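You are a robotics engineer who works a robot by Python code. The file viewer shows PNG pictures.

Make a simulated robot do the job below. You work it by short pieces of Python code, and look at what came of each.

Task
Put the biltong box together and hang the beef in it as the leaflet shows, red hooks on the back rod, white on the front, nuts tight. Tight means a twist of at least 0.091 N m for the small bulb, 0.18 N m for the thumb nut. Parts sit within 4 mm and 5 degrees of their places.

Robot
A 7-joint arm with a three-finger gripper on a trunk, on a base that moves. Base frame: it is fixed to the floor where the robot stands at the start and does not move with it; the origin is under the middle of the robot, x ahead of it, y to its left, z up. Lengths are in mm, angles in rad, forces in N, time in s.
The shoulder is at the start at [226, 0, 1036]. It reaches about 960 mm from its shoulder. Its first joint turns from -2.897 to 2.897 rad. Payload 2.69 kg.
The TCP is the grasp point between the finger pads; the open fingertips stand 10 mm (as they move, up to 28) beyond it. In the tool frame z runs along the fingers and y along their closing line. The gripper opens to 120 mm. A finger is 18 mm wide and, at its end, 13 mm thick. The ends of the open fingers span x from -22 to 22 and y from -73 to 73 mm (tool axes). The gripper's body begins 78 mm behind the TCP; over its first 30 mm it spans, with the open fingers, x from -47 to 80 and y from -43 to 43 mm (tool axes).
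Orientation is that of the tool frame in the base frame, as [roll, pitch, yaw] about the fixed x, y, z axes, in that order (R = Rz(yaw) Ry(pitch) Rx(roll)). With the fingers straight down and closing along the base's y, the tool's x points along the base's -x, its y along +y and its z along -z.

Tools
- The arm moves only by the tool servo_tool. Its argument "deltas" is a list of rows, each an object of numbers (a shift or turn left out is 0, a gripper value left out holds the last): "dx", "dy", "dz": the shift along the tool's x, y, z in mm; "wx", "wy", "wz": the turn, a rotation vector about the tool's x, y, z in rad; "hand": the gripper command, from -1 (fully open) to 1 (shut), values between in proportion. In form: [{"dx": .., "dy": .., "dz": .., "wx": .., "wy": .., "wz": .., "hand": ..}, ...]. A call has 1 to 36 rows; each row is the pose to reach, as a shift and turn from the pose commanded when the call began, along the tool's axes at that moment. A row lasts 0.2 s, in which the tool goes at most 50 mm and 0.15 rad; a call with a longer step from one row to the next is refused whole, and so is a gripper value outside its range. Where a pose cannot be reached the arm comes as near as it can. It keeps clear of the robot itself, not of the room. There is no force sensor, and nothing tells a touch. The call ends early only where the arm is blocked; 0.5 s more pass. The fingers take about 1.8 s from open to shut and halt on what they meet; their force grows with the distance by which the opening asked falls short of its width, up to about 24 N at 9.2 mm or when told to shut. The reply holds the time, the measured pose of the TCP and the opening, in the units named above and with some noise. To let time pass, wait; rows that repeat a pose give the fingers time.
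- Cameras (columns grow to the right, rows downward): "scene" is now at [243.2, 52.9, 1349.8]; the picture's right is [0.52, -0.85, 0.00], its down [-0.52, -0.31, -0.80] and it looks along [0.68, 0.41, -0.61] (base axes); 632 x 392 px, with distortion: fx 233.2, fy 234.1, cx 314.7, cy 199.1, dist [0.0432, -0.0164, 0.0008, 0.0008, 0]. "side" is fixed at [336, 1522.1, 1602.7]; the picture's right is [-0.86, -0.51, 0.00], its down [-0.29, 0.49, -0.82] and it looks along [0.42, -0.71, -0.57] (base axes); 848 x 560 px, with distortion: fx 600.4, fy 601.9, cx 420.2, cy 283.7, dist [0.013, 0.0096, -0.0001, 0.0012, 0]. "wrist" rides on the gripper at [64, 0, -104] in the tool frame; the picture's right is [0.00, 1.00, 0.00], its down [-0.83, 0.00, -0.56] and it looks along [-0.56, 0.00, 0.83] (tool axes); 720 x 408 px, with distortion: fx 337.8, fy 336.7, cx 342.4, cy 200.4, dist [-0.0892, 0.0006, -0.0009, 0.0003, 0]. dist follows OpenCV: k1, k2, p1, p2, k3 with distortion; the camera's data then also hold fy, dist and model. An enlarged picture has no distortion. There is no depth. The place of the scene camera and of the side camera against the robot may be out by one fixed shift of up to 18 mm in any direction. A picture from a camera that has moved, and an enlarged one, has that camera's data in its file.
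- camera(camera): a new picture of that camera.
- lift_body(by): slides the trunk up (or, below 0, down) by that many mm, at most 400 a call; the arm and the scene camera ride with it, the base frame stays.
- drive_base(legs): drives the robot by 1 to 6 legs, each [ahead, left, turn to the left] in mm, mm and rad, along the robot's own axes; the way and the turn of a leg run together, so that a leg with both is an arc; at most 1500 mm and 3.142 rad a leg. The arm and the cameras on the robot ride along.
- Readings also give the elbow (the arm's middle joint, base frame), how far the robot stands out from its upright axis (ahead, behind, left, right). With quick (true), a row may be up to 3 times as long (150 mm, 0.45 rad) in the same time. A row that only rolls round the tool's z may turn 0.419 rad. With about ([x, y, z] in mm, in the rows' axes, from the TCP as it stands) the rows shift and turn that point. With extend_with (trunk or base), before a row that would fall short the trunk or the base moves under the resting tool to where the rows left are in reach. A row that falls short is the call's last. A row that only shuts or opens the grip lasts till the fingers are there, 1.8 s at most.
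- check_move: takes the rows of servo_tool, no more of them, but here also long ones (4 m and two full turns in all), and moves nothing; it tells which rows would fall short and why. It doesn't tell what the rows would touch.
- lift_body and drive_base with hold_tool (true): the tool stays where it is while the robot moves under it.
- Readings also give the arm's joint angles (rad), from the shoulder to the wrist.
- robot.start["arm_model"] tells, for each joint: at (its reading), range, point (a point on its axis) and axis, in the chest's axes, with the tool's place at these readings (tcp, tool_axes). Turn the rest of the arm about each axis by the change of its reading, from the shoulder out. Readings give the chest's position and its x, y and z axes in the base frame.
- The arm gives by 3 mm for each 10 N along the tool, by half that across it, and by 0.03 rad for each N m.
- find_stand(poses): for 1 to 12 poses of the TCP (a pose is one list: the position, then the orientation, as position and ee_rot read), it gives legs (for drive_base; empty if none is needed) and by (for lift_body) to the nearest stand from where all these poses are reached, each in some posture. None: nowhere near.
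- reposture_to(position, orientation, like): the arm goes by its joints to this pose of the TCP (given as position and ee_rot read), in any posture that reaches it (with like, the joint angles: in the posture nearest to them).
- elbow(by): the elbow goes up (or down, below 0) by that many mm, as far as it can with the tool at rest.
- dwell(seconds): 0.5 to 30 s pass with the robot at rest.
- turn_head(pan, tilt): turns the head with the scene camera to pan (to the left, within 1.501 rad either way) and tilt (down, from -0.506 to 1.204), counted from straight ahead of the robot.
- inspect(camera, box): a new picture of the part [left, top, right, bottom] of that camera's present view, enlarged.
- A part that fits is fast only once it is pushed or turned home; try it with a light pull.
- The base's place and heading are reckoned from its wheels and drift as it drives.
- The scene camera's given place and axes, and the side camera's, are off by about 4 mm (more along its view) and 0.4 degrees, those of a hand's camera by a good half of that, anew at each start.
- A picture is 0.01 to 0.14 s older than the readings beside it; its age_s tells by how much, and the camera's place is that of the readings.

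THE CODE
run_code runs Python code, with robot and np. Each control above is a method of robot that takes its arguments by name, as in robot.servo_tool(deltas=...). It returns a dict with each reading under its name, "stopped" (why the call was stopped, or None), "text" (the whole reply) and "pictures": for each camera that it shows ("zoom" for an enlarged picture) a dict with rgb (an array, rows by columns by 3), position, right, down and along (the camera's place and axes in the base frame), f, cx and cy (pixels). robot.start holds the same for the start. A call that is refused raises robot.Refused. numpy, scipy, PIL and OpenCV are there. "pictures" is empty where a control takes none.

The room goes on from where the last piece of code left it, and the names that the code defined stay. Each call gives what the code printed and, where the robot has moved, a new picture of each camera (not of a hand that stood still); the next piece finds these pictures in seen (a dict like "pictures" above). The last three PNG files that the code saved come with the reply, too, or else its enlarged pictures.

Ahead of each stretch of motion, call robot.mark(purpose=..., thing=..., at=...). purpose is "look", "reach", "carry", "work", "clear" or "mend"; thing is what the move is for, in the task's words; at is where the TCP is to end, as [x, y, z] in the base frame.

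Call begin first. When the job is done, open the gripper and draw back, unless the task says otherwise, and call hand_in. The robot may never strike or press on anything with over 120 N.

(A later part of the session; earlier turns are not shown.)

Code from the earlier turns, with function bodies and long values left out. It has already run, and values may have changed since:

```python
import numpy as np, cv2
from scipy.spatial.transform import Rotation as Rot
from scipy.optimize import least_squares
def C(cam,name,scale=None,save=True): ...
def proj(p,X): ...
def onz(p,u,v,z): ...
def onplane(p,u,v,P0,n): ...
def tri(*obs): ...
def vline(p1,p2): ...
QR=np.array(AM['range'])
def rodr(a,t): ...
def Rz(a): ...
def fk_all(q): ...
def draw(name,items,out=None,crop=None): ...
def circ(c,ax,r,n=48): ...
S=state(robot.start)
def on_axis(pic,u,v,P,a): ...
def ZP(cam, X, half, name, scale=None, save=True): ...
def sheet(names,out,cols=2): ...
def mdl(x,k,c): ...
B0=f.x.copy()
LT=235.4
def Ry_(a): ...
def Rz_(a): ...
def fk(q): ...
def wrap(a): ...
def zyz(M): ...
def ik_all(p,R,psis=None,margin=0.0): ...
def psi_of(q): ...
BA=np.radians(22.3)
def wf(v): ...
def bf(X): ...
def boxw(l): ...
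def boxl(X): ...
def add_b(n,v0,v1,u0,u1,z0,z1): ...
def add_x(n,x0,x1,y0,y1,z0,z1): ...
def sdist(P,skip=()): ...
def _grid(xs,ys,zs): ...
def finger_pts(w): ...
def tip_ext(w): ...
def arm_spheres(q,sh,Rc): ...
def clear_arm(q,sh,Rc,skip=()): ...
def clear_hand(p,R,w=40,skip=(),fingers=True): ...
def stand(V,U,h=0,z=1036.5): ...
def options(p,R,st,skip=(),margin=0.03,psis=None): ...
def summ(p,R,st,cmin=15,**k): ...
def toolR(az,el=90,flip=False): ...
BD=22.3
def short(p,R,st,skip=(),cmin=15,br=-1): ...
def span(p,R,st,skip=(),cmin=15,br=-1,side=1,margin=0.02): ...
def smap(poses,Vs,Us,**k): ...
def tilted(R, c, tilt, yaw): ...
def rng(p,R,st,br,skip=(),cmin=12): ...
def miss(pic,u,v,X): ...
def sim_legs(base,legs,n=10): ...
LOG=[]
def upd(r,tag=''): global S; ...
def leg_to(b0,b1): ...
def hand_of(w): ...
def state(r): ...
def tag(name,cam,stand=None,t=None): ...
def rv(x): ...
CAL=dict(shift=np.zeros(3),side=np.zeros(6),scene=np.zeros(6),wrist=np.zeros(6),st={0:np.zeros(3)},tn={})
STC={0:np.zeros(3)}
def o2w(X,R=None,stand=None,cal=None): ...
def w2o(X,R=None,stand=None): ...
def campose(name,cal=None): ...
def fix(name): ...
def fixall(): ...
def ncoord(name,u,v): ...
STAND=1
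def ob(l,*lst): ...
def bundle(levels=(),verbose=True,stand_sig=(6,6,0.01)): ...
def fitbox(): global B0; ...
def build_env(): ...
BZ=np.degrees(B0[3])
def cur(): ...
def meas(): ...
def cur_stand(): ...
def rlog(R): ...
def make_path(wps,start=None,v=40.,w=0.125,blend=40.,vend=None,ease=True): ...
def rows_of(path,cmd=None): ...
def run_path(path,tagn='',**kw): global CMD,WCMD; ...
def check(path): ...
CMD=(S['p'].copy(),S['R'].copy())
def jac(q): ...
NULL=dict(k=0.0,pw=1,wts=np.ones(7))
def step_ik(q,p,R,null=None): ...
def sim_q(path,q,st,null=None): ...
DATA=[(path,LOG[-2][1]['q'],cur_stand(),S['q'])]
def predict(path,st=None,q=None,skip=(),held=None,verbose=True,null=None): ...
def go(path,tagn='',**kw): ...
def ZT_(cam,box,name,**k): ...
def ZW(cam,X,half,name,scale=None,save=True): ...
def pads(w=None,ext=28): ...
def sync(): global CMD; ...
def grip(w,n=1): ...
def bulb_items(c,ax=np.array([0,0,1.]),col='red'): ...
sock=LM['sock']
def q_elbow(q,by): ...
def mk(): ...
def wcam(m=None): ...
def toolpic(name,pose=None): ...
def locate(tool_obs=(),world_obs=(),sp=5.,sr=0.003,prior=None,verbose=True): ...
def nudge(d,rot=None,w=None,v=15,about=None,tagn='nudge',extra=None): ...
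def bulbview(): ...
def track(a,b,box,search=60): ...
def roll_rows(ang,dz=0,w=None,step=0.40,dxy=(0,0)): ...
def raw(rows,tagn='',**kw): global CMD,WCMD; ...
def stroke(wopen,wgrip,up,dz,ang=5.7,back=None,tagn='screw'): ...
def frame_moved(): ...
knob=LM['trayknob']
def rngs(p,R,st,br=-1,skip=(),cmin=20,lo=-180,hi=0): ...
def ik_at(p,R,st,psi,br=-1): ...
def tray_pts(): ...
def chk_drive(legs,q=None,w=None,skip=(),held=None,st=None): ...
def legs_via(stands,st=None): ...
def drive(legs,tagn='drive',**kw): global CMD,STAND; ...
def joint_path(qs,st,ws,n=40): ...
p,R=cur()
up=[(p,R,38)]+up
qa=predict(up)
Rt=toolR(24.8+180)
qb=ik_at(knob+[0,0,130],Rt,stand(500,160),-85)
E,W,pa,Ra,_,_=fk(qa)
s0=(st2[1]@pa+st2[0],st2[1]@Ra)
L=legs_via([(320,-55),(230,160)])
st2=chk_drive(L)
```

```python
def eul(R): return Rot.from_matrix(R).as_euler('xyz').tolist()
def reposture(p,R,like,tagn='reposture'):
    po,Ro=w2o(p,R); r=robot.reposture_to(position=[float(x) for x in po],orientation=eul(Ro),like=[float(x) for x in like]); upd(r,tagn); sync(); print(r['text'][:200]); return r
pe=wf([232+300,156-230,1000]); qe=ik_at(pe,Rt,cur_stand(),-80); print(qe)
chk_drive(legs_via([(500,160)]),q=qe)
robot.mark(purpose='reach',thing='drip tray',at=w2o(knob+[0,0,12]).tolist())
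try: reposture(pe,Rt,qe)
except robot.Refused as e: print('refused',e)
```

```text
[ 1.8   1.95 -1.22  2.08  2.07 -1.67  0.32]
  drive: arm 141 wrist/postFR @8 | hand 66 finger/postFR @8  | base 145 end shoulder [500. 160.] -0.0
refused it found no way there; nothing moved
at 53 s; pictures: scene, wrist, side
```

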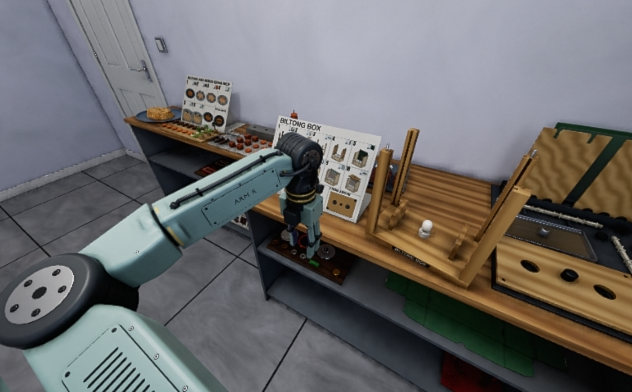

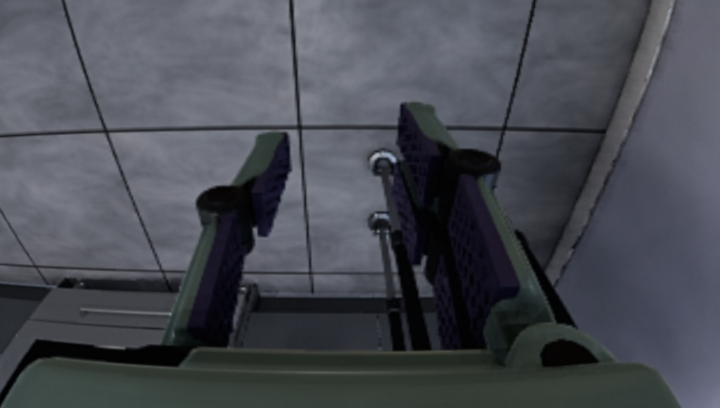

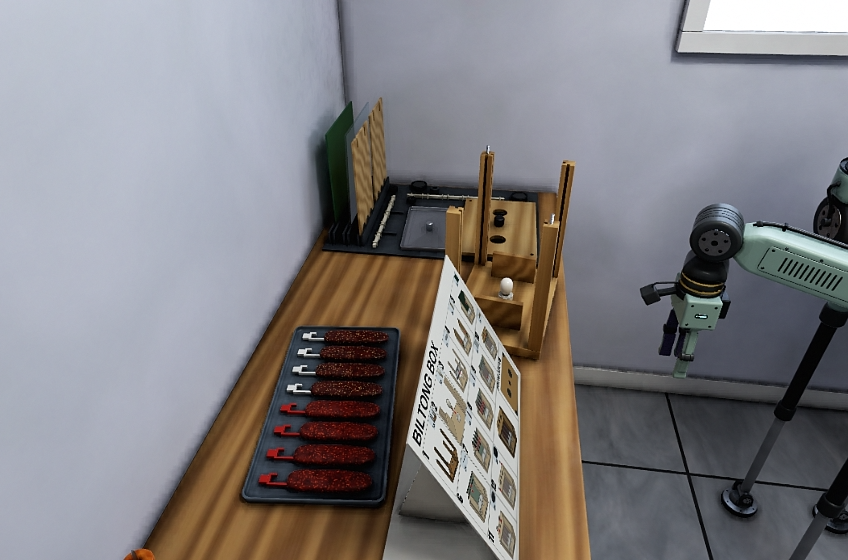

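```python
def jline(qa,qb,st,n=16,env=True):
    sh,Rc=st; P=[];c=1e9
    for t in np.linspace(0,1,n+1):
        q=qa+t*(qb-qa); P.append(fk(q)[2])
    P=np.array(P); d=P[-1]-P[0]; tt=np.clip((P-P[0])@d/(d@d),0,1); dev=np.linalg.norm(P-P[0]-np.outer(tt,d),axis=1).max(); sink=min(P[0,2],P[-1,2])-P[:,2].min(); ln=np.linalg.norm(np.diff(P,axis=0),axis=1).sum()
    if env and dev<175 and sink<35:
        for t in np.linspace(0,1,9):
            q=qa+t*(qb-qa); L,N,p,R=arm_spheres(q,sh,Rc); c=min(c,clear_arm(q,sh,Rc)[0],clear_hand(p,R,45)[0])
    return dev,sink,ln,c
rng_=np.random.default_rng(0); st=cur_stand(); res=[]
lo=np.array([0.2,0.4,-1.3,1.3,0.3,-1.95,-0.3]); hi=np.array([1.9,1.8,-0.4,2.4,2.0,-0.8,1.5])
for i in range(6000):
    q=lo+rng_.random(7)*(hi-lo); dev,sink,ln,c=jline(S['q'],q,st)
    if dev<175 and sink<35 and c>60:
        E,W,p,R,_,_=fk(q); p=st[1]@p+st[0]; R=st[1]@R
        res.append((ln+np.linalg.norm(p-pe)+250*np.linalg.norm(rlog(R.T@Rt)),q,dev,sink,ln,c,bf(p)))
res.sort(key=lambda x:x[0]); print(len(res))
for x in res[:8]: print(*[np.round(y,2) for y in x],np.degrees(psi_of(x[1])))
```

```text
1
1909.75 [ 0.28  1.73 -0.43  1.35  1.62 -1.66 -0.13] 159.24 0.0 896.97 71.45 [ 732.3   386.55 1339.69] -145.94961918982796
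at 53 s; pictures: none, as the robot has not moved
```

```python
res=[]
lo=np.array([-0.9,0.5,-1.3,1.3,-0.5,-1.95,-0.3]); hi=np.array([1.0,1.5,-0.45,2.4,2.0,-0.8,2.0])
for i in range(15000):
    q=lo+rng_.random(7)*(hi-lo); dev,sink,ln,c=jline(S['q'],q,st,n=10,env=False)
    if dev<180 and sink<35:
        E,W,p,R,_,_=fk(q); p=st[1]@p+st[0]; R=st[1]@R
        res.append((ln+np.linalg.norm(p-pe)+250*np.linalg.norm(rlog(R.T@Rt)),q,dev,sink,ln,bf(p)))
res.sort(key=lambda x:x[0]); print(len(res))
good=[]
for x in res[:150]:
    c=jline(S['q'],x[1],st)[3]
    if 70<c<1e8: good.append(x); print(*[np.round(y,2) for y in x],round(c),np.degrees(psi_of(x[1])).round())
    if len(good)>=6: break
for x in good[:4]:
    q=x[1]; E,W,p,R,_,_=fk(q); s0=(st[1]@p+st[0],st[1]@R)
    path=make_path([(pe,Rt,40)],start=s0,v=48,w=0.145)
    for k in (0,0.17): predict(path,st,q,null=dict(k=k,pw=5,wts=np.ones(7)))
```

```text
279
1796.18 [-0.75  1.49 -0.49  1.34 -0.44 -1.8   0.66] 162.97 0.0 664.48 [ 704.46  658.32 1273.92] 100 -148.0
  rows 19 arm 173 elbow/postFL @18 | hand 138 finger/postFL @6  | lim 0.00 j6 @10  psi [-149, 173, 143, 119, 100, 89, 87] 87 q [-0.46  1.85  1.17  2.08 -2.02 -1.77 -1.77]
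  rows 19 arm 196 elbow/postFL @18 | hand 138 finger/postFL @6  | lim 0.00 j6 @7  psi [-150, 173, 143, 117, 90, 78, 79] 79 q [-0.5   1.97  1.23  2.08 -2.08 -1.66 -1.71]
at 53 s; pictures: none, as the robot has not moved
```

```python
from scipy.optimize import minimize
def cost(q):
    a=jline(S['q'],q,st,n=8,env=False); b=jline(q,qe,st,n=8,env=False)
    pen=sum(max(0,x[0]-160)+2*max(0,x[1]-25) for x in (a,b)); 
    pen+=500*np.maximum(0,np.maximum(QR[:,0]+0.08-q,q-QR[:,1]+0.08)).sum()
    vmax=max(bf(st[1]@fk(u+t*(v-u))[2]+st[0])[0] for u,v in ((S['q'],q),(q,qe)) for t in (0.3,0.6,1.0))
    return a[2]+b[2]+20*pen+3*max(0,vmax-660)
best=[]
for x0 in ([0,0.8,0,2.0,0,-1.9,1.5],[-0.3,0.6,0.1,1.8,0,-1.9,1.5],[0.2,1.0,0,2.2,0.2,-1.9,1.0]):
    f=minimize(cost,x0,method='Nelder-Mead',options=dict(maxfev=1500,xatol=0.01,fatol=1)); q=f.x; best.append((f.fun,q))
    E,W,p,R,_,_=fk(q); print(round(f.fun),q,np.round(jline(S['q'],q,st)),np.round(jline(q,qe,st)),bf(st[1]@p+st[0]),bf(st[1]@E+st[0]),bf(st[1]@R[:,2]))
```

```text
1264 [-0.    0.78 -0.    2.49  0.   -1.93  1.32] [ 59.   0. 506.  47.] [ 90.   0. 478.  32.] [ 730.82  154.99 1113.11] [510.61 155.28 806.11] [ 0.97 -0.   -0.23]
1276 [-0.23  0.67  0.12  2.48 -0.   -1.93  1.62] [ 60.   0. 436.  34.] [134.   0. 544.  47.] [ 731.88  221.61 1058.56] [479.13 208.06 778.08] [ 0.93  0.15 -0.34]
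1289 [ 0.18  0.76 -0.    2.49  0.2  -1.93  1.31] [ 72.   0. 556.  28.] [ 83.   0. 432.  28.] [ 727.59  112.06 1103.96] [502.21 107.49 801.28] [ 0.97  0.02 -0.25]
at 53 s; pictures: none, as the robot has not moved
```

```python
for q2 in (0.7,0.55,0.4,0.3):
  for q4 in (2.5,):
    q=np.array([0,q2,0,q4,0,-1.95,1.4]); E,W,p,R,_,_=fk(q); print(q2,np.round(jline(S['q'],q,st)),np.round(jline(q,qe,st)),bf(st[1]@p+st[0]),bf(st[1]@E+st[0]))
for q2 in (1.1,1.3):
    q=np.array([0,q2,0,2.5,0,-1.95,1.4]); E,W,p,R,_,_=fk(q); print(q2,np.round(jline(S['q'],q,st)),np.round(jline(q,qe,st)),bf(st[1]@p+st[0]),bf(st[1]@E+st[0]))
```

```text
0.7 [ 65.   0. 495.  44.] [105.   0. 476.  27.] [ 729.24  154.72 1072.41] [491.68 155.25 785.13]
0.55 [ 93.   0. 491.  39.] [141.   0. 489.  22.] [728.84 154.72 997.83] [451.02 155.34 749.28]
0.4 [129.   0. 505.  36.] [1.77e+02 0.00e+00 5.14e+02 1.00e+09] [717.3  154.74 924.15] [405.45 155.44 719.91]
0.3 [157.   0. 521.  35.] [1.98e+02 0.00e+00 5.36e+02 1.00e+09] [703.53 154.77 876.35] [372.85 155.51 704.26]
1.1 [115.   0. 602.  55.] [ 77.   0. 531.  60.] [ 676.57  154.83 1263.01] [569.64 155.07 905.9 ]
1.3 [154.   0. 691.  55.] [123.   0. 605.  62.] [ 622.99  154.95 1346.69] [589.13 155.03 975.46]
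at 53 s; pictures: none, as the robot has not moved
```

```python
qm=np.array([0,1.05,0,2.48,0,-1.93,1.4]); print(np.round(jline(S['q'],qm,st)),np.round(jline(qm,qe,st)))
E,W,p,R,_,_=fk(qm)
try:
    reposture(st[1]@p+st[0],st[1]@R,qm); print(np.round(jline(S['q'],qe,st)))
    reposture(pe,Rt,qe)
    L=legs_via([(500,160)]); chk_drive(L)
    if chk_drive.res>20: drive(L)
except robot.Refused as e: print('refused',e)
```

```text
[103.   0. 582.  53.] [ 64.   0. 518.  55.]
refused it found no way there; nothing moved
at 53 s; pictures: scene, wrist, side
```

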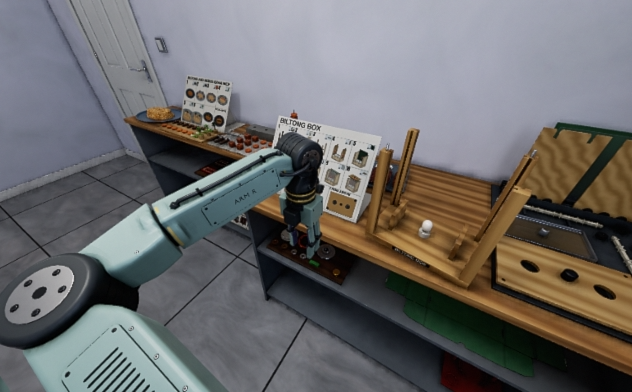

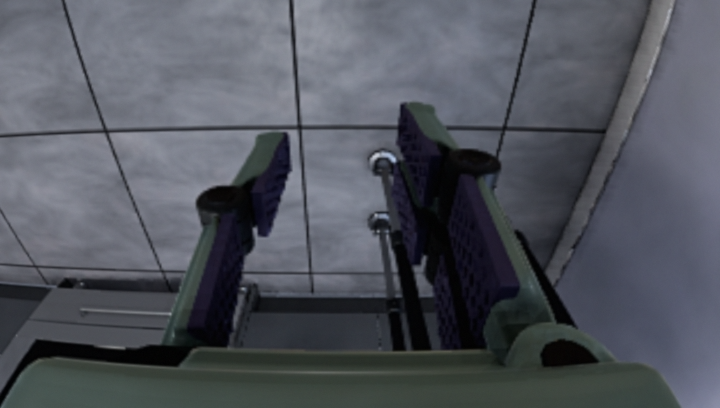

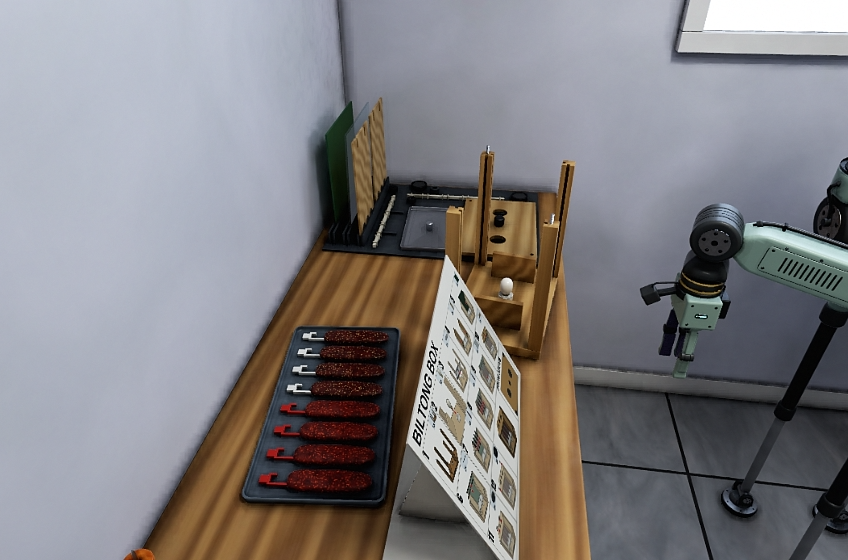

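```python
print(S['so'])
c=[]
for i in range(40000):
    q=np.array([rng_.uniform(-1.2,1.0),rng_.uniform(0.3,1.5),rng_.uniform(-0.7,0.7),rng_.uniform(1.5,2.3),rng_.uniform(-0.9,0.9),rng_.uniform(-1.9,-1.2),rng_.uniform(0.8,2.0)])
    E,W,p,R,_,_=fk(q)
    if np.hypot(*W[:2])<260 or bf(st[1]@p+st[0])[0]>760: continue
    a=jline(S['q'],q,st,n=6,env=False)
    if a[0]>165 or a[1]>30: continue
    b=jline(q,qe,st,n=6,env=False)
    if b[0]>165 or b[1]>30: continue
    c.append((a[2]+b[2],q))
print(len(c)); c.sort(key=lambda x:x[0]); good=[]
for L_,q in c[:300]:
    a=jline(S['q'],q,st); b=jline(q,qe,st)
    if 35<min(a[3],b[3])<1e8:
        E,W,p,R,_,_=fk(q); good.append(q); print(q,np.round(a),np.round(b),W,bf(st[1]@p+st[0]))
    if len(good)>7: break
```

```text
[658.0, 306.0, 424.0, 306.0]
2146
[ 0.26  0.94 -0.11  2.19 -0.49 -1.75  1.33] [ 76.   0. 638.  36.] [109.   0. 518.  37.] [347.5  -50.18 173.58] [ 758.7   -44.48 1176.31]
[ 0.25  1.17 -0.16  2.11 -0.46 -1.89  1.22] [ 82.   0. 649.  44.] [ 70.   0. 512.  50.] [334.2  -27.69 249.46] [ 750.7   -16.24 1255.56]
[ 0.49  1.23 -0.46  2.14 -0.33 -1.84  1.69] [ 75.   0. 727.  45.] [ 78.   0. 449.  39.] [332.92   2.77 234.53] [ 752.49   15.13 1284.86]
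[ 0.53  1.09 -0.55  2.29 -0.65 -1.81  1.52] [ 83.   0. 707.  48.] [108.   0. 471.  47.] [314.56  16.52 179.69] [ 696.37   -5.26 1261.32]
[ 0.52  1.07 -0.69  2.11 -0.79 -1.74  1.17] [105.   0. 724.  48.] [ 97.   0. 455.  40.] [388.73  44.26 145.61] [ 754.69   11.1  1231.51]
[-0.79  0.84  0.55  2.29  0.87 -1.8   1.86] [153.   0. 463.  41.] [142.   0. 716.  94.] [334.77  89.16 107.33] [ 628.03  471.72 1150.79]
[ 0.52  1.17 -0.47  2.02 -0.7  -1.85  1.81] [ 87.   0. 730.  45.] [ 77.   0. 455.  80.] [384.9  -26.26 215.4 ] [ 729.96  -78.15 1255.39]
[ 0.85  1.05 -0.58  2.25 -0.3  -1.78  1.73] [127.   0. 812.  38.] [ 77.   0. 377.  74.] [325.41 -88.02 164.99] [ 712.14 -110.8  1205.94]
at 53 s; pictures: none, as the robot has not moved
```

```python
done=False
for q in [good[6],good[4],good[0],good[5]]:
    E,W,p,R,_,_=fk(q)
    try:
        reposture(st[1]@p+st[0],st[1]@R,q); done=True; print('asked',q); break
    except robot.Refused as e: print('refused',q,e)
if done:
    j=jline(S['q'],qe,st); print(np.round(j))
    if 30<j[3]<1e8:
        try: reposture(pe,Rt,qe)
        except robot.Refused as e: print('refused 2',e)
```

```text
reposture t=56.0 stop=None p=[ 704.2  202.4 1260.2] w=45.4 q=[-1.06  1.97  1.2   2.02 -2.1  -0.13  1.5 ] psi=80 base=[-56.9, 143.3, 0.385] chestz=1038
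time_s: 56.0
position: [704.2, 202.4, 1260.2]
ee_rot: [1.56, 0.072, 0.889]
grip_width: 45.4
joint angles: [-1.059, 1.967, 1.196, 2.016, -2.096, -0.129, 1.501]
elbow: [226.5, 550.5, 1189.8]
trunk trave
asked [ 0.52  1.17 -0.47  2.02 -0.7  -1.85  1.81]
[6.48e+02 0.00e+00 2.07e+03 1.00e+09]
at 56 s; pictures: scene, wrist, side
```

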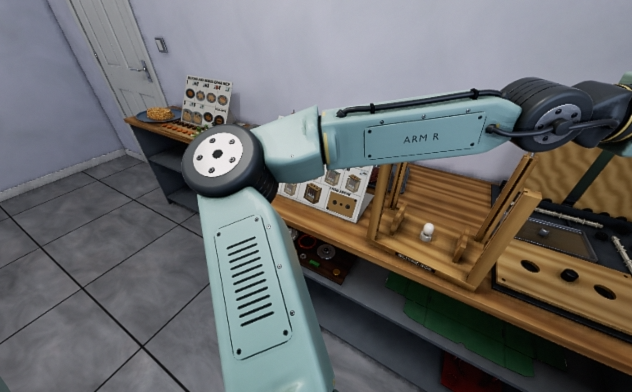

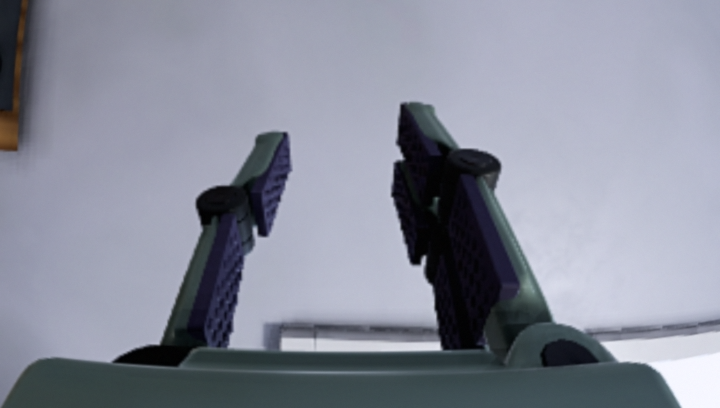

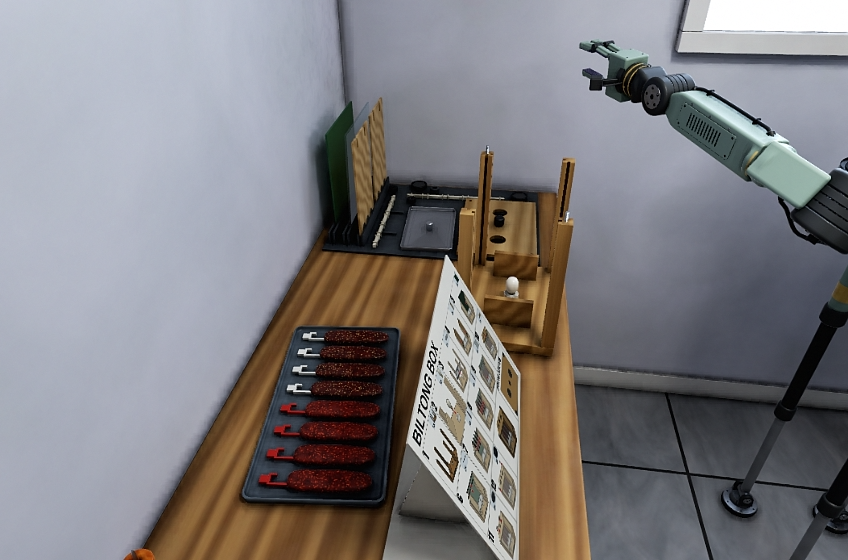

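```python
ZT_('side',[440,135,600,250],'f1',scale=1.5); ZT_('side',[440,250,600,365],'f2',scale=1.0); ZT_('scene',[350,150,560,310],'f3')
```

```text
at 56 s; pictures: f1.png, f2.png, f3.png
```

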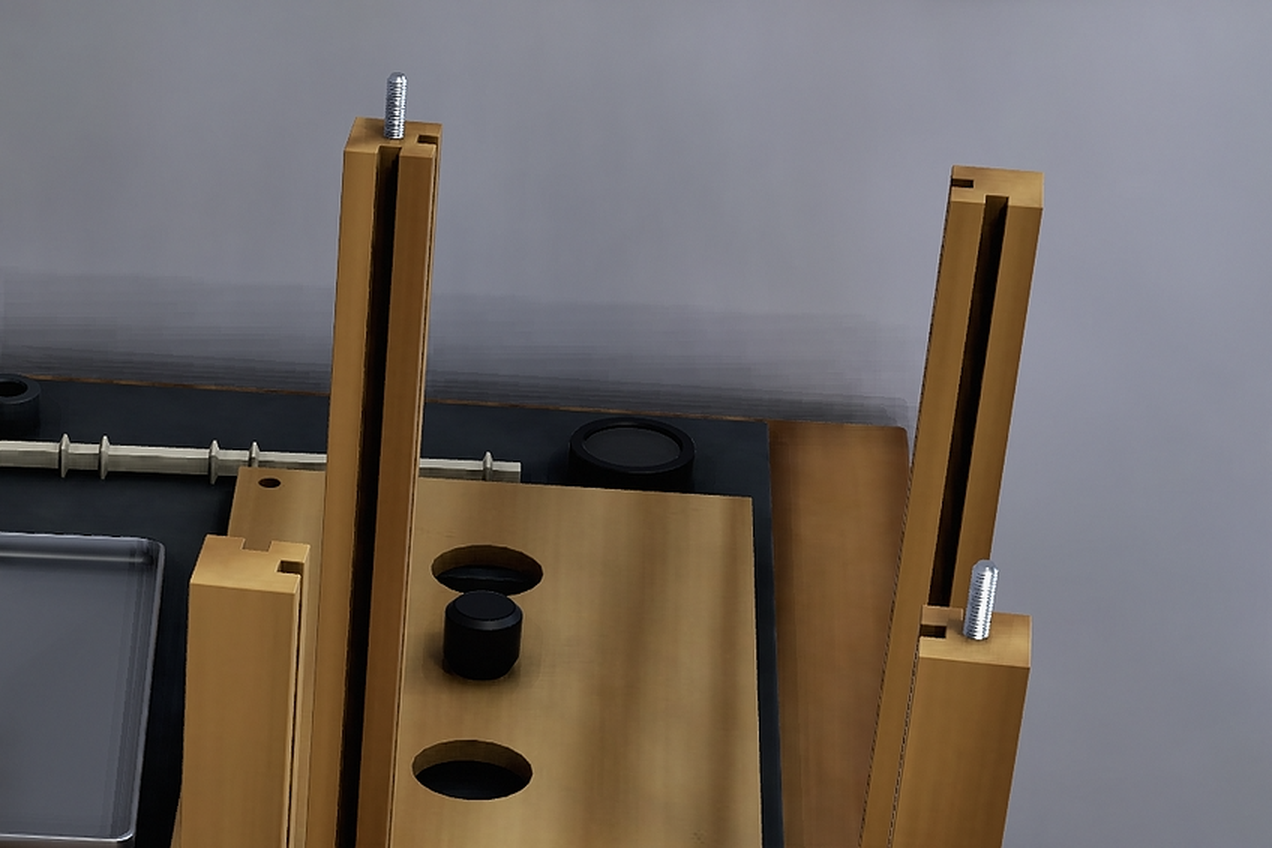

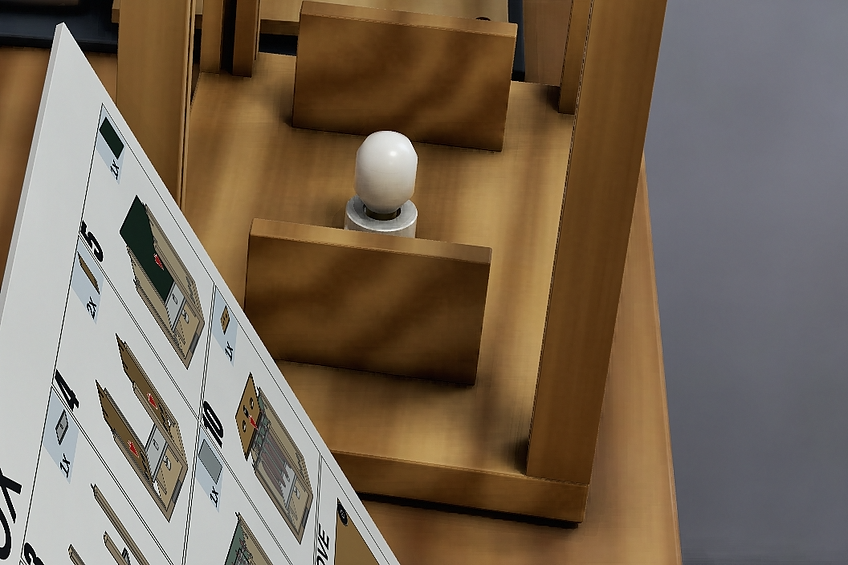

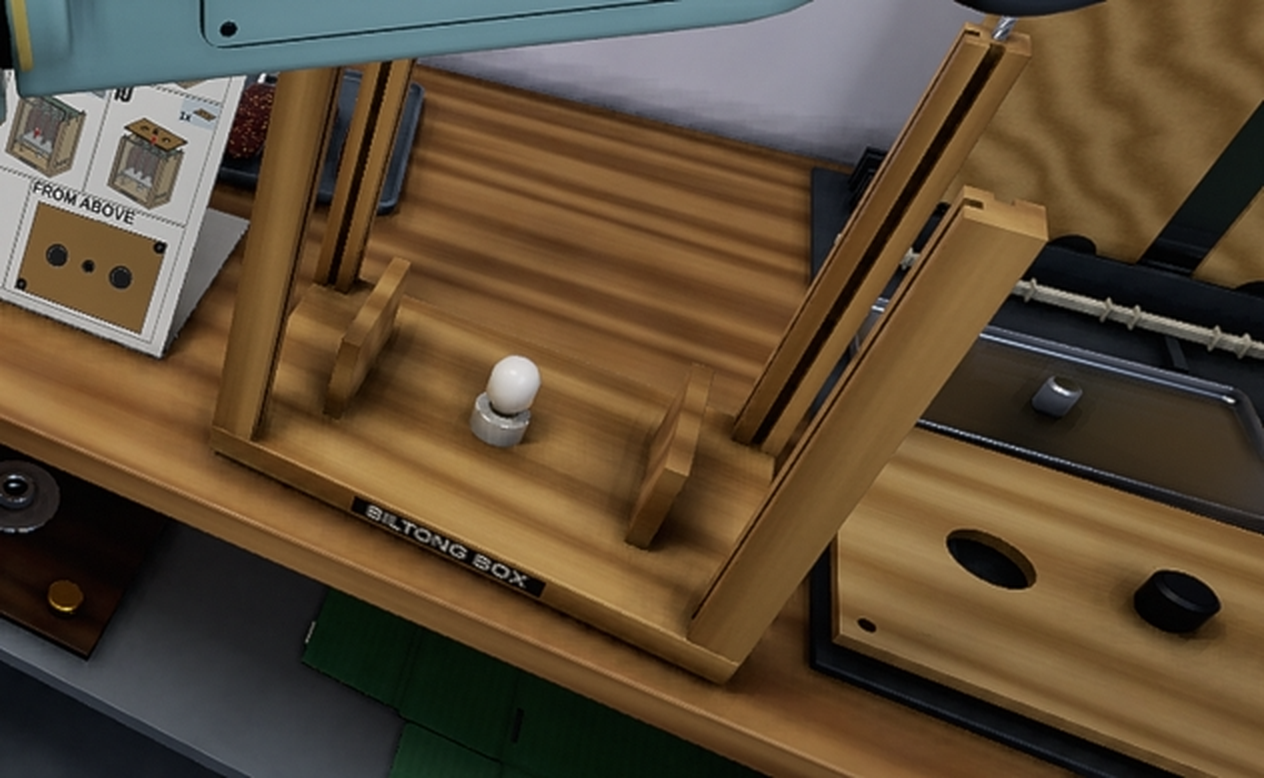

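```python
def box_from_side(obs,verbose=True):
    global B0
    def res(x):
        b=B0.copy(); b[[0,1,3]]=x; return np.concatenate([proj(n,mdl(b,k,c))[0]-(u,v) for k,c,n,u,v in obs])
    f=least_squares(res,B0[[0,1,3]],x_scale=[1,1,0.005]); old=B0.copy(); B0[[0,1,3]]=f.x
    if verbose: print('box',bf(B0[:3]),'yaw %.2f'%np.degrees(B0[3]),'moved',bf(B0[:3]-old[:3]),'%.2f deg'%np.degrees(B0[3]-old[3]),'res',np.abs(f.fun).max().round(1))
    return f
B_START=B0.copy()
f=box_from_side([('BR','BR','f1',356,117),('BR','FR','f1',442,124),('BR','BL','f1',344,151),('BR','FL','f1',432,157),('BR','S','f1',398,75),
 ('FR','BR','f1',953,166),('FR','FR','f1',1043,172),('FR','BL','f1',950,200),('FR','FL','f1',1042,208),
 ('BL','BR','f1',206,534),('BL','FR','f1',310,545),('BL','BL','f1',190,583),('BL','FL','f1',295,594),
 ('FL','FR','f1',1031,616),('FL','FL','f1',1030,668),('FL','BL','f1',919,656),('FL','S','f1',986,565)])
print(f.fun.round(1)); build_env(); BZ=np.degrees(B0[3])
print([bf(boxw([x,y,0]))[:2] for x in(-100,100) for y in (-150,150)])
print('path taken, if straight in joints',np.round(jline(LOG[-2][1]['q'],S['q'],st)))
```

```text
box [ 855.15  169.69 1084.62] yaw 18.38 moved [-12.18  -5.91   0.  ] 5.06 deg res 1.1
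[ 0.   0.3  0.1  0.3  0.2 -0.5 -0.4  0.6 -0.7  0.1 -0.1 -0.5  0.3  0.8  0.4  0.2  0.3 -0.2  0.9  1.1 -0.3  0.2 -0.1 -0.1 -0.5 -0.6  0.2  0.2 -0.2 -0.7 -0.3
  0.1  0.2 -1. ]
[array([745.14,  26.87]), array([765.64, 326.17]), array([944.67,  13.2 ]), array([965.17, 312.5 ])]
path taken, if straight in joints [113.   0. 690.  -4.]
at 56 s; pictures: none, as the robot has not moved
```

```python
def q_swivel(q,psi_to):
    E,W,p,R,_,_=fk(q); psi=np.degrees(psi_of(q)); best=q
    for a in np.linspace(psi,psi_to,60):
        c=[x for x in ik_all(p,R,[np.radians(a)],0.0) if np.abs(x[1]-best).max()<0.6]
        if not c: print('stuck',a); break
        best=min(c,key=lambda x:np.abs(x[1]-best).max())[1]
    return best
st=cur_stand(); p0,R0=cur(); print(bf(p0),bf(R0[:,2]),bf(R0[:,0]))
for psi in (120,150,165,178):
    q=q_swivel(S['q'],psi); print(psi,q,clear_arm(q,*st),bf(st[1]@fk(q)[0]+st[0]))
for psi in (160,178):
  q=q_swivel(S['q'],psi)
  for Wl,az in ((300,-40),(380,0),(400,30)):
    # wrist swings left first, then the tool tips down and comes back right
    R1=toolR(BD+az,30); R1=R1@rodr([0,0,1],1.3); p1=wf([540,Wl,1240])+R1[:,2]*LT
    path=make_path([(p1,R1),(wf([600,230,1060]),toolR(24.8+180-50)),(pe+wf([40,0,30]),Rt,40)],v=48,w=0.145,blend=70)
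    print(psi,Wl,az,bf(p1))
    for k in (0,0.17): predict(path,st,q,null=dict(k=k,pw=5,wts=np.ones(7)))
```

```text
[ 730.06  -77.74 1260.2 ] [ 0.48 -0.88  0.01] [ 0.88  0.48 -0.07]
120 [-0.76  1.46  0.86  2.02 -1.45 -0.71  1.22] (np.float64(147.5060861074198), 'fore/postFL') [ 513.13  383.98 1022.67]
150 [-0.4   1.19  0.49  2.02 -1.24 -1.14  1.34] (np.float64(129.51929699340374), 'fore/postFL') [556.89 275.99 931.6 ]
165 [-0.18  1.1   0.26  2.02 -1.13 -1.34  1.43] (np.float64(134.10204931042188), 'fore/postFR') [565.94 206.25 906.75]
178 [ 0.04  1.08  0.03  2.02 -1.02 -1.51  1.52] (np.float64(117.2921312258633), 'fore/postFR') [566.03 142.1  898.42]
160 300 -40 [ 696.17  168.96 1122.3 ]
  rows 43 arm 81 wrist/postFL @13 | hand 72 finger/postFR @14  | lim 0.00 j7 @11 SHORT 425 @33 psi [160, 159, 158, 161, -64, 123, 112] 112 q [ 0.34  1.64  0.48  2.57 -2.6  -2.01  3.  ]
  rows 43 arm 81 wrist/postFL @14 | hand 72 finger/postFR @14  | lim 0.00 j7 @11 SHORT 425 @33 psi [160, 156, 153, 160, -64, 123, 112] 112 q [ 0.34  1.64  0.48  2.57 -2.6  -2.01  3.  ]
160 380 0 [ 743.86  380.   1122.3 ]
  rows 46 arm 118 fore/postFL @3 | hand 12 finger/postFL @17  | lim 0.00 j7 @12 SHORT 253 @18 psi [160, 155, 133, 54, 81, 83, 67] 67 q [-0.55  2.16  1.32  1.93  0.93  1.57  1.65]
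  rows 46 arm 119 fore/postFL @3 | hand 12 finger/postFL @17  | lim 0.00 j7 @12 SHORT 255 @18 psi [160, 150, 120, 54, 92, 96, 73] 71 q [-0.53  2.11  1.29  1.93  0.97  1.61  1.61]
160 400 30 [ 716.55  501.93 1122.3 ]
  rows 48 arm 120 fore/postFL @2 | hand 41 finger/postFL @14  | lim 0.00 j7 @13 SHORT 96 @16 psi [160, 150, 93, 65, 70, 69] 67 q [-0.55  2.16  1.32  1.93 -2.21 -1.57 -1.5 ]
  rows 48 arm 121 fore/postFL @2 | hand 41 finger/postFL @14  | lim 0.00 j7 @13 SHORT 93 @16 psi [160, 141, 81, 69, 72, 76] 70 q [-0.54  2.12  1.3   1.93 -2.18 -1.6  -1.52]
178 300 -40 [ 696.17  168.96 1122.3 ]
  rows 43 arm 79 wrist/postFL @13 | hand 72 finger/postFR @14  | lim 0.00 j7 @11 SHORT 425 @33 psi [178, 175, 149, 149, -64, 123, 112] 112 q [ 0.34  1.64  0.48  2.57 -2.6  -2.01  3.  ]
  rows 43 arm 83 wrist/postFL @13 | hand 72 finger/postFR @14  | lim 0.00 j7 @11 SHORT 425 @33 psi [177, 168, 159, 161, -64, 123, 112] 112 q [ 0.34  1.64  0.48  2.57 -2.6  -2.01  3.  ]
178 380 0 [ 743.86  380.   1122.3 ]
  rows 46 arm 111 fore/postFL @6 | hand 12 finger/postFL @17  | lim 0.00 j7 @11 SHORT 254 @19 psi [178, 171, 142, 54, 81, 83, 67] 67 q [-0.55  2.16  1.32  1.93  0.93  1.57  1.65]
  rows 46 arm 113 fore/postFL @4 | hand 12 finger/postFL @17  | lim 0.00 j7 @12 SHORT 266 @18 psi [177, 162, 124, 59, 89, 95, 72] 71 q [-0.53  2.11  1.29  1.93  0.97  1.61  1.61]
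178 400 30 [ 716.55  501.93 1122.3 ]
  rows 48 arm 112 fore/postFL @4 | hand 41 finger/postFL @14  | lim 0.00 j7 @13 SHORT 96 @16 psi [178, 150, 93, 65, 70, 69] 67 q [-0.55  2.16  1.32  1.93 -2.21 -1.57 -1.5 ]
  rows 48 arm 114 fore/postFL @4 | hand 41 finger/postFL @14  | lim 0.00 j7 @13 SHORT 91 @15 psi [177, 150, 85, 69, 72, 76] 70 q [-0.54  2.12  1.3   1.93 -2.18 -1.6  -1.52]
at 56 s; pictures: none, as the robot has not moved
```

```python
q178=q_swivel(S['q'],178); q165=q_swivel(S['q'],165)
def dpsi(wps,q,k):
    path=make_path(wps,v=48,w=0.145,blend=60); o=sim_q(path,q,st,dict(k=k,pw=5,wts=np.ones(7))); return round(float(np.degrees(psi_of(o[-1][0])))),round(max(x[1] for x in o))
W0=p0-R0[:,2]*LT
for n,d,rot in [('left',[0,150,0],[0,0,0]),('right',[0,-150,0],[0,0,0]),('yawL',[0,0,0],[0,0,.6]),('yawR',[0,0,0],[0,0,-.6]),('rollV+',[0,0,0],[.6,0,0]),('rollV-',[0,0,0],[-.6,0,0]),('pitch+',[0,0,0],[0,.4,0]),('down',[0,0,-120],[0,0,0])]:
    R1=rv(wf(rot))@R0; print(n,[dpsi([(W0+wf(d)+R1[:,2]*LT,R1)],q178,k) for k in (0,0.17)])
for a in (-1,1): R1=R0@Rz(a); print('roll',a,[dpsi([(p0,R1)],q178,k) for k in (0,0.17)])
# direct to tool-down poses
for U in (-80,100,250,400):
  for az in (180,130,230):
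    print(U,az,[dpsi([(wf([600,U,1050]),toolR(24.8+az))],q,k) for q in (q178,q165) for k in (0,0.17)])
```

```text
left [(-171, 0), (-175, 0)]
right [(168, 0), (166, 0)]
yawL [(172, 0), (169, 0)]
yawR [(-176, 0), (180, 0)]
rollV+ [(167, 0), (161, 0)]
rollV- [(-172, 0), (-174, 0)]
pitch+ [(179, 0), (175, 0)]
down [(178, 0), (177, 0)]
roll -1 [(-173, 0), (-179, 0)]
roll 1 [(169, 0), (164, 0)]
-80 180 [(99, 0), (90, 0), (99, 0), (90, 0)]
-80 130 [(100, 0), (94, 0), (100, 0), (94, 0)]
-80 230 [(104, 204), (104, 204), (104, 204), (104, 204)]
100 180 [(100, 0), (91, 0), (100, 0), (91, 0)]
100 130 [(100, 0), (95, 0), (100, 0), (95, 0)]
100 230 [(107, 239), (107, 239), (107, 239), (107, 239)]
250 180 [(100, 0), (94, 0), (100, 0), (94, 0)]
250 130 [(100, 0), (98, 0), (100, 0), (98, 0)]
250 230 [(112, 304), (112, 304), (112, 304), (112, 304)]
400 180 [(100, 0), (98, 0), (100, 0), (98, 0)]
400 130 [(100, 0), (99, 0), (100, 0), (99, 0)]
400 230 [(124, 395), (124, 395), (124, 395), (124, 395)]
at 56 s; pictures: none, as the robot has not moved
```

```python
import time
def tool_from(az,el,roll): return toolR(BD+az,el)@Rz(roll)
print('now az',np.degrees(np.arctan2(R0[1,2],R0[0,2]))-BD, rlog(toolR(BD-61.4,0).T@R0))
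t0=time.time(); out=[]
while time.time()-t0<45:
    x=np.array([rng_.uniform(500,640),rng_.uniform(200,480),rng_.uniform(1150,1330),rng_.uniform(-50,30),rng_.uniform(-5,35),rng_.uniform(-0.3,1.6),rng_.uniform(520,620),rng_.uniform(150,480),rng_.uniform(150,270)])
    R1=tool_from(x[3],x[4],x[5]); p1=wf(x[:3])+R1[:,2]*LT; R2=toolR(BD+x[8]); p2=wf([x[6],x[7],1060])
    path=make_path([(p1,R1),(p2,R2)],v=48,w=0.145,blend=50)
    o=sim_q(path,q178,st,dict(k=0.17,pw=5,wts=np.ones(7)))
    if max(y[1] for y in o)>0.5 or psi_of(o[-1][0])>0: continue
    o2=sim_q(path,q165,st,dict(k=0.17,pw=5,wts=np.ones(7)))
    out.append((len(path),x,psi_of(o2[-1][0])<0))
print(len(out)); out.sort(key=lambda a:a[0])
for a in out[:10]: print(a)
```

```text
now az -61.449771971974755 [-0.01  0.01 -1.64]
3
(34, array([ 621.34,  348.74, 1155.09,   24.98,    5.76,   -0.25,  545.84,  294.87,  190.06]), np.True_)
(36, array([ 540.7 ,  316.19, 1305.62,   23.34,   -3.1 ,    1.49,  565.91,  478.63,  244.49]), np.True_)
(39, array([ 620.46,  237.04, 1175.11,   17.97,   -0.59,    1.6 ,  575.36,  375.43,  176.69]), np.True_)
at 56 s; pictures: none, as the robot has not moved
```

```python
t0=time.time(); out=[]; q150=q_swivel(S['q'],155)
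def swap_path(x):
    R1=tool_from(x[3],x[4],x[5]); p1=wf(x[:3])+R1[:,2]*LT; R2=tool_from(x[9],x[10],x[8]); p2=wf([x[6],x[7],x[11]])
    return make_path([(p1,R1),(p2,R2),(pe+wf([40,0,40]),Rt,40)],v=49,w=0.147,blend=50)
while time.time()-t0<55:
    x=np.array([rng_.uniform(560,640),rng_.uniform(150,300),rng_.uniform(1220,1300),rng_.uniform(5,45),rng_.uniform(-5,15),rng_.uniform(-1.7,-0.8),rng_.uniform(600,680),rng_.uniform(200,360),rng_.uniform(-2.0,-1.0),rng_.uniform(30,80),rng_.uniform(55,80),rng_.uniform(1060,1130)])
    path=swap_path(x)
    o=sim_q(path,q165,st,dict(k=0.17,pw=5,wts=np.ones(7)))
    if max(y[1] for y in o)>0.5 or psi_of(o[-1][0])>0: continue
    predict(path,st,q150,verbose=False); c=min(predict.res['arm'],predict.res['hand']); ok=psi_of(sim_q(path,q150,st)[-1][0])<0
    if c>60: out.append((len(path),x,ok,c))
print(len(out)); out.sort(key=lambda a:(not a[2],a[0]))
for a in out[:6]: print(a)
if out:
    for q in (q178,q165,q150):
        for k in (0,0.3): predict(swap_path(out[0][1]),st,q,null=dict(k=k,pw=5,wts=np.ones(7)))
```

```text
10
(31, array([ 625.84,  207.12, 1275.23,   43.89,   -1.67,   -1.65,  615.27,  306.77,   -1.99,   48.81,   68.88, 1114.75]), np.True_, np.float64(74.24715942618823))
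(30, array([ 607.59,  181.11, 1260.21,   38.78,   -4.99,   -1.55,  614.48,  326.34,   -1.33,   41.28,   63.93, 1073.82]), np.False_, np.float64(62.9183920489383))
(30, array([ 633.04,  186.21, 1262.57,   13.05,   -0.95,   -1.45,  603.66,  262.18,   -1.8 ,   78.31,   73.38, 1107.52]), np.False_, np.float64(69.71803181667369))
(32, array([ 574.26,  177.35, 1220.78,   35.72,   -4.65,   -1.09,  621.61,  242.11,   -1.82,   52.03,   75.6 , 1097.91]), np.False_, np.float64(63.206987149086345))
(32, array([ 636.96,  291.81, 1265.12,   40.8 ,    2.51,   -1.63,  610.15,  314.36,   -2.  ,   45.07,   78.38, 1100.34]), np.False_, np.float64(70.27246326173578))
(32, array([ 627.32,  261.83, 1292.26,   42.19,   -2.45,   -1.2 ,  601.07,  266.98,   -1.67,   79.52,   64.61, 1071.79]), np.False_, np.float64(74.45041749276324))
  rows 31 arm 104 fore/postFR @17 | hand 74 finger/postFL @16  | lim 0.00 j6 @30  psi [178, 173, 163, 180, -126, -112, -101] -101 q [ 1.54  1.73 -1.04  1.91  1.93 -2.01  0.45]
  rows 31 arm 104 fore/postFR @17 | hand 74 finger/postFL @16  | lim 0.00 j6 @19  psi [177, 166, 153, 180, -126, -110, -95] -95 q [ 1.58  1.8  -1.09  1.91  1.97 -1.93  0.41]
  rows 31 arm 104 fore/postFR @17 | hand 74 finger/postFL @16  | lim 0.00 j6 @30  psi [165, 160, 150, -180, -126, -112, -101] -101 q [ 1.54  1.73 -1.04  1.91  1.93 -2.01  0.45]
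  rows 31 arm 104 fore/postFR @17 | hand 74 finger/postFL @16  | lim 0.00 j6 @19  psi [164, 155, 142, 180, -126, -110, -95] -95 q [ 1.58  1.8  -1.09  1.91  1.97 -1.93  0.41]
  rows 31 arm 104 fore/postFR @17 | hand 74 finger/postFL @16  | lim 0.00 j6 @30  psi [155, 150, 140, 180, -126, -112, -101] -101 q [ 1.54  1.73 -1.04  1.91  1.93 -2.01  0.45]
  rows 31 arm 134 fore/postFL @0 | hand 74 finger/postFL @16  | lim 0.00 j6 @15  psi [154, 146, 132, 96, 89, 73, 80] 80 q [-0.49  2.    1.21  1.91 -2.1  -1.74 -1.59]
at 56 s; pictures: none, as the robot has not moved
```

```python
xs=out[0][1]
r=robot.elbow(by=-300); upd(r,'elbow'); sync()
path=swap_path(xs); ok=True
for k in (0,0.17,0.3):
    q=predict(path,null=dict(k=k,pw=5,wts=np.ones(7))); ok&=psi_of(q)<0 and predict.res['short']<1 and min(predict.res['arm'],predict.res['hand'])>50
r=robot.check_move(deltas=rows_of(path)); print(r['text'])
if ok and 'every row' in r['text']: go(path,'swap')
```

```text
elbow t=58.6 stop=None p=[ 704.5  203.1 1261.3] w=45.4 q=[-0.15  1.1   0.22  2.01 -1.12 -1.37  1.44] psi=167 base=[-57.0, 143.3, 0.385] chestz=1038
  rows 31 arm 104 fore/postFR @17 | hand 74 finger/postFL @16  | lim 0.00 j6 @30  psi [167, 162, 152, 180, -127, -112, -101] -101 q [ 1.54  1.73 -1.04  1.91  1.92 -2.01  0.44]
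  rows 31 arm 105 fore/postFR @17 | hand 74 finger/postFL @16  | lim 0.00 j6 @28  psi [166, 159, 147, 180, -127, -112, -99] -99 q [ 1.55  1.75 -1.05  1.91  1.94 -1.99  0.44]
  rows 31 arm 105 fore/postFR @17 | hand 74 finger/postFL @16  | lim 0.00 j6 @19  psi [166, 157, 143, 180, -126, -110, -95] -95 q [ 1.58  1.8  -1.09  1.91  1.97 -1.93  0.41]
every row is in reach
swap t=66.1 stop=None p=[ 558.5  145.6 1038.3] w=40.7 q=[ 1.63  1.89 -1.15  1.91  2.03 -1.83  0.36] psi=-88 base=[-56.9, 143.3, 0.385] chestz=1038
    joints allow a turn about the tool's z of [0.349, -3.316]
   err [ 1.83  0.05 -1.7 ] [ 2.29 -1.14 -0.52]
at 66 s; pictures: scene, wrist, side
```

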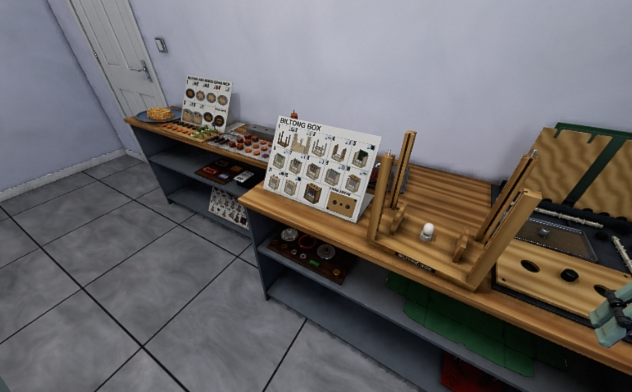

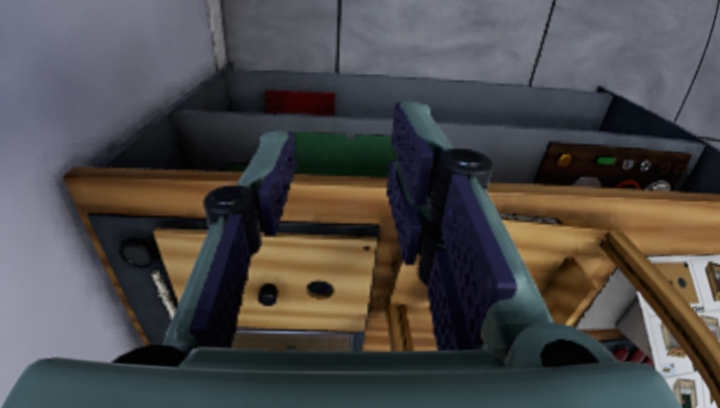

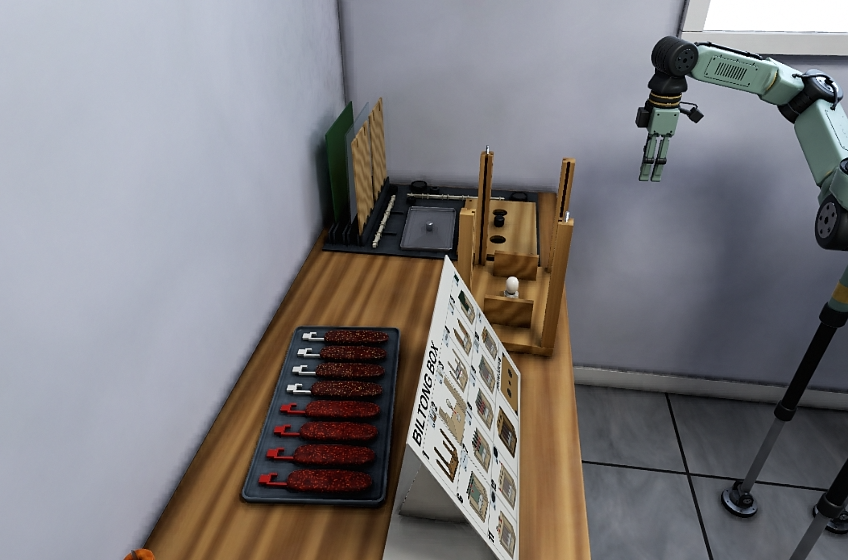

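```python
def fit_null():
    for k,pw in [(0.17,5),(0.3,5),(0.25,3),(0.5,7),(0.4,5)]:
        print(k,pw,[round(float(np.degrees(wrap(psi_of(sim_q(pa,q0,st_,dict(k=k,pw=pw,wts=np.ones(7)))[-1][0])-psi_of(q1)))),1) for pa,q0,st_,q1 in DATA if len(pa)>5])
fit_null()
for V,U in [(500,150),(490,190),(510,200)]:
    L=legs_via([(V,U)]); st2=chk_drive(L); E,W,p,R,_,_=fk(S['q']); s0=(st2[1]@p+st2[0],st2[1]@R); g=knob+[0,0,12]
    path=make_path([(g+[0,0,60],Rt,40),(g,Rt)],start=s0); q=predict(path,st2)
    tp=tray_pts()[:,[1,0,2]]
    path=make_path([(g+[0,0,80],Rt),(boxw([0,-290,45]),toolR(BZ+180)),(boxw([0,0,45]),None),(boxw([0,0,-215.5+40]),None)],start=(g,Rt),blend=50)
    for k in (0,0.3): predict(path,st2,q,held=tp,null=dict(k=k,pw=5,wts=np.ones(7)),skip=('bench',))
```

```text
0.17 5 [1.3, -1.0, -5.7, -11.7]
0.3 5 [2.6, -1.1, -5.0, -7.4]
0.25 3 [3.7, 6.9, -0.6, -12.7]
0.5 7 [1.6, -4.9, -6.7, -0.3]
0.4 5 [2.8, -1.1, -4.9, -4.1]
  drive: arm 163 wrist/postBR @9 | hand 61 finger/postFR @6  | base 145 end shoulder [500. 150.] 0.0
  rows 11 arm 85 upper/postFR @9 | hand 15 finger/bench @10  | lim 0.20 j6 @0  psi [-87, -87, -86, -86, -86, -86, -86, -86, -87, -87, -87] -87 q [ 1.01  1.62 -1.6   1.09  1.63 -1.57  0.03]
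  rows 25 arm 46 fore/postFR @24 | hand 52 finger/postBR @13 | held 7 postBR @11 | lim 0.00 j2 @16  psi [-87, -87, -87, -84, -74, -71, -70] -70 q [ 1.16  2.01 -1.44  2.26  1.99 -1.39  1.16]
  rows 25 arm 18 fore/postFR @24 | hand 52 finger/postBR @13 | held 7 postBR @11 | lim 0.05 j2 @16  psi [-88, -88, -87, -84, -79, -83, -85] -85 q [ 1.11  1.78 -1.34  2.26  1.87 -1.61  1.25]
  drive: arm 152 fore/postFR @9 | hand 31 finger/postFR @7  | base 155 end shoulder [490. 190.] 0.0
  rows 11 arm 51 elbow/postFR @9 | hand 15 finger/bench @10  | lim 0.20 j6 @0  psi [-87, -87, -87, -86, -86, -87, -87, -87, -87, -88, -88] -88 q [ 0.96  1.61 -1.59  0.89  1.62 -1.58 -0.11]
  rows 25 arm 43 fore/postFR @24 | hand 52 finger/postBR @13 | held 7 postBR @11 | lim 0.00 j2 @16  psi [-88, -88, -88, -85, -75, -71, -70] -70 q [ 1.25  2.   -1.45  2.23  1.98 -1.4   1.04]
  rows 25 arm 12 fore/postFR @24 | hand 52 finger/postBR @13 | held 7 postBR @11 | lim 0.05 j6 @10  psi [-88, -89, -88, -85, -80, -84, -85] -85 q [ 1.21  1.77 -1.35  2.23  1.87 -1.62  1.12]
  drive: arm 142 wrist/postBR @9 | hand 25 finger/postFR @7  | base 135 end shoulder [510. 200.] 0.0
  rows 11 arm 57 upper/postFR @9 | hand 15 finger/bench @10  | lim 0.20 j6 @0  psi [-87, -87, -87, -87, -87, -87, -87, -87, -87, -87, -88] -88 q [ 1.03  1.62 -1.59  0.99  1.62 -1.58 -0.09]
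  rows 25 arm 45 fore/postFR @24 | hand 52 finger/postBR @13 | held 7 postBR @11 | lim 0.00 j2 @16  psi [-88, -88, -88, -86, -74, -71, -69] -69 q [ 1.32  2.01 -1.43  2.29  2.   -1.38  1.03]
  rows 25 arm 12 fore/postFR @24 | hand 52 finger/postBR @13 | held 7 postBR @11 | lim 0.05 j6 @10  psi [-88, -89, -88, -85, -79, -83, -85] -85 q [ 1.27  1.78 -1.33  2.29  1.88 -1.61  1.12]
at 66 s; pictures: none, as the robot has not moved
```

```python
NULL.update(k=0.35,pw=5)
r=robot.turn_head(pan=-0.1,tilt=0.8); upd(r,'head')
L=legs_via([(500,150)]); chk_drive(L); drive(L)
path=make_path([(knob+[0,0,12+45],Rt,40)],v=45); predict(path)
if predict.res['arm']>20: go(path,'reach')
def wzoom(Xt,half,name,**k):
    # zoom the wrist camera about a point in the tool frame
    C('wrist','_ref',1,save=False); u,v=proj(toolpic('_ref'),Xt)[0]; hv=half*408/720
    l=min(max(u-half,0),720-2*half); t=min(max(v-hv,0),408-2*hv); ZT_('wrist',[l,t,l+2*half,t+2*hv],name,**k); return toolpic(name)
p,R=meas(); wzoom(R.T@(knob-p),90,'w7',scale=1.3); draw('w7',[(circ(knob,[0,0,1],7),'red')])
```

```text
head t=67.6 stop=None p=[ 558.4  145.6 1038.4] w=40.7 q=[ 1.63  1.89 -1.15  1.91  2.03 -1.83  0.36] psi=-88 base=[-56.9, 143.3, 0.385] chestz=1038
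  drive: arm 163 wrist/postBR @9 | hand 61 finger/postFR @6  | base 145 end shoulder [500. 150.] 0.0
drive t=69.7 stop=None p=[ 810.5  239.7 1038.8] w=40.7 q=[ 1.63  1.89 -1.15  1.91  2.03 -1.83  0.36] psi=-88 base=[197.4, 236.0, 0.391] chestz=1038
   shoulder [ 500.81  148.05 1038.4 ] heading -0.0
  rows 9 arm 85 upper/postFR @8 | hand 60 finger/bench @8  | lim 0.20 j6 @0  psi [-87, -86, -86, -86, -86, -86, -86, -87, -87] -87 q [ 1.01  1.68 -1.56  1.08  1.66 -1.63  0.03]
reach t=72.0 stop=None p=[1053.9  275.8  870.5] w=40.7 q=[ 1.01  1.69 -1.57  1.08  1.68 -1.63  0.03] psi=-87 base=[199.9, 234.9, 0.39] chestz=1036
    joints allow a turn about the tool's z of [2.967, -2.967]
   err [-0.64 -0.2   2.68] [2.35 1.09 0.48]
at 72 s; pictures: scene, wrist, side, w7.png
```

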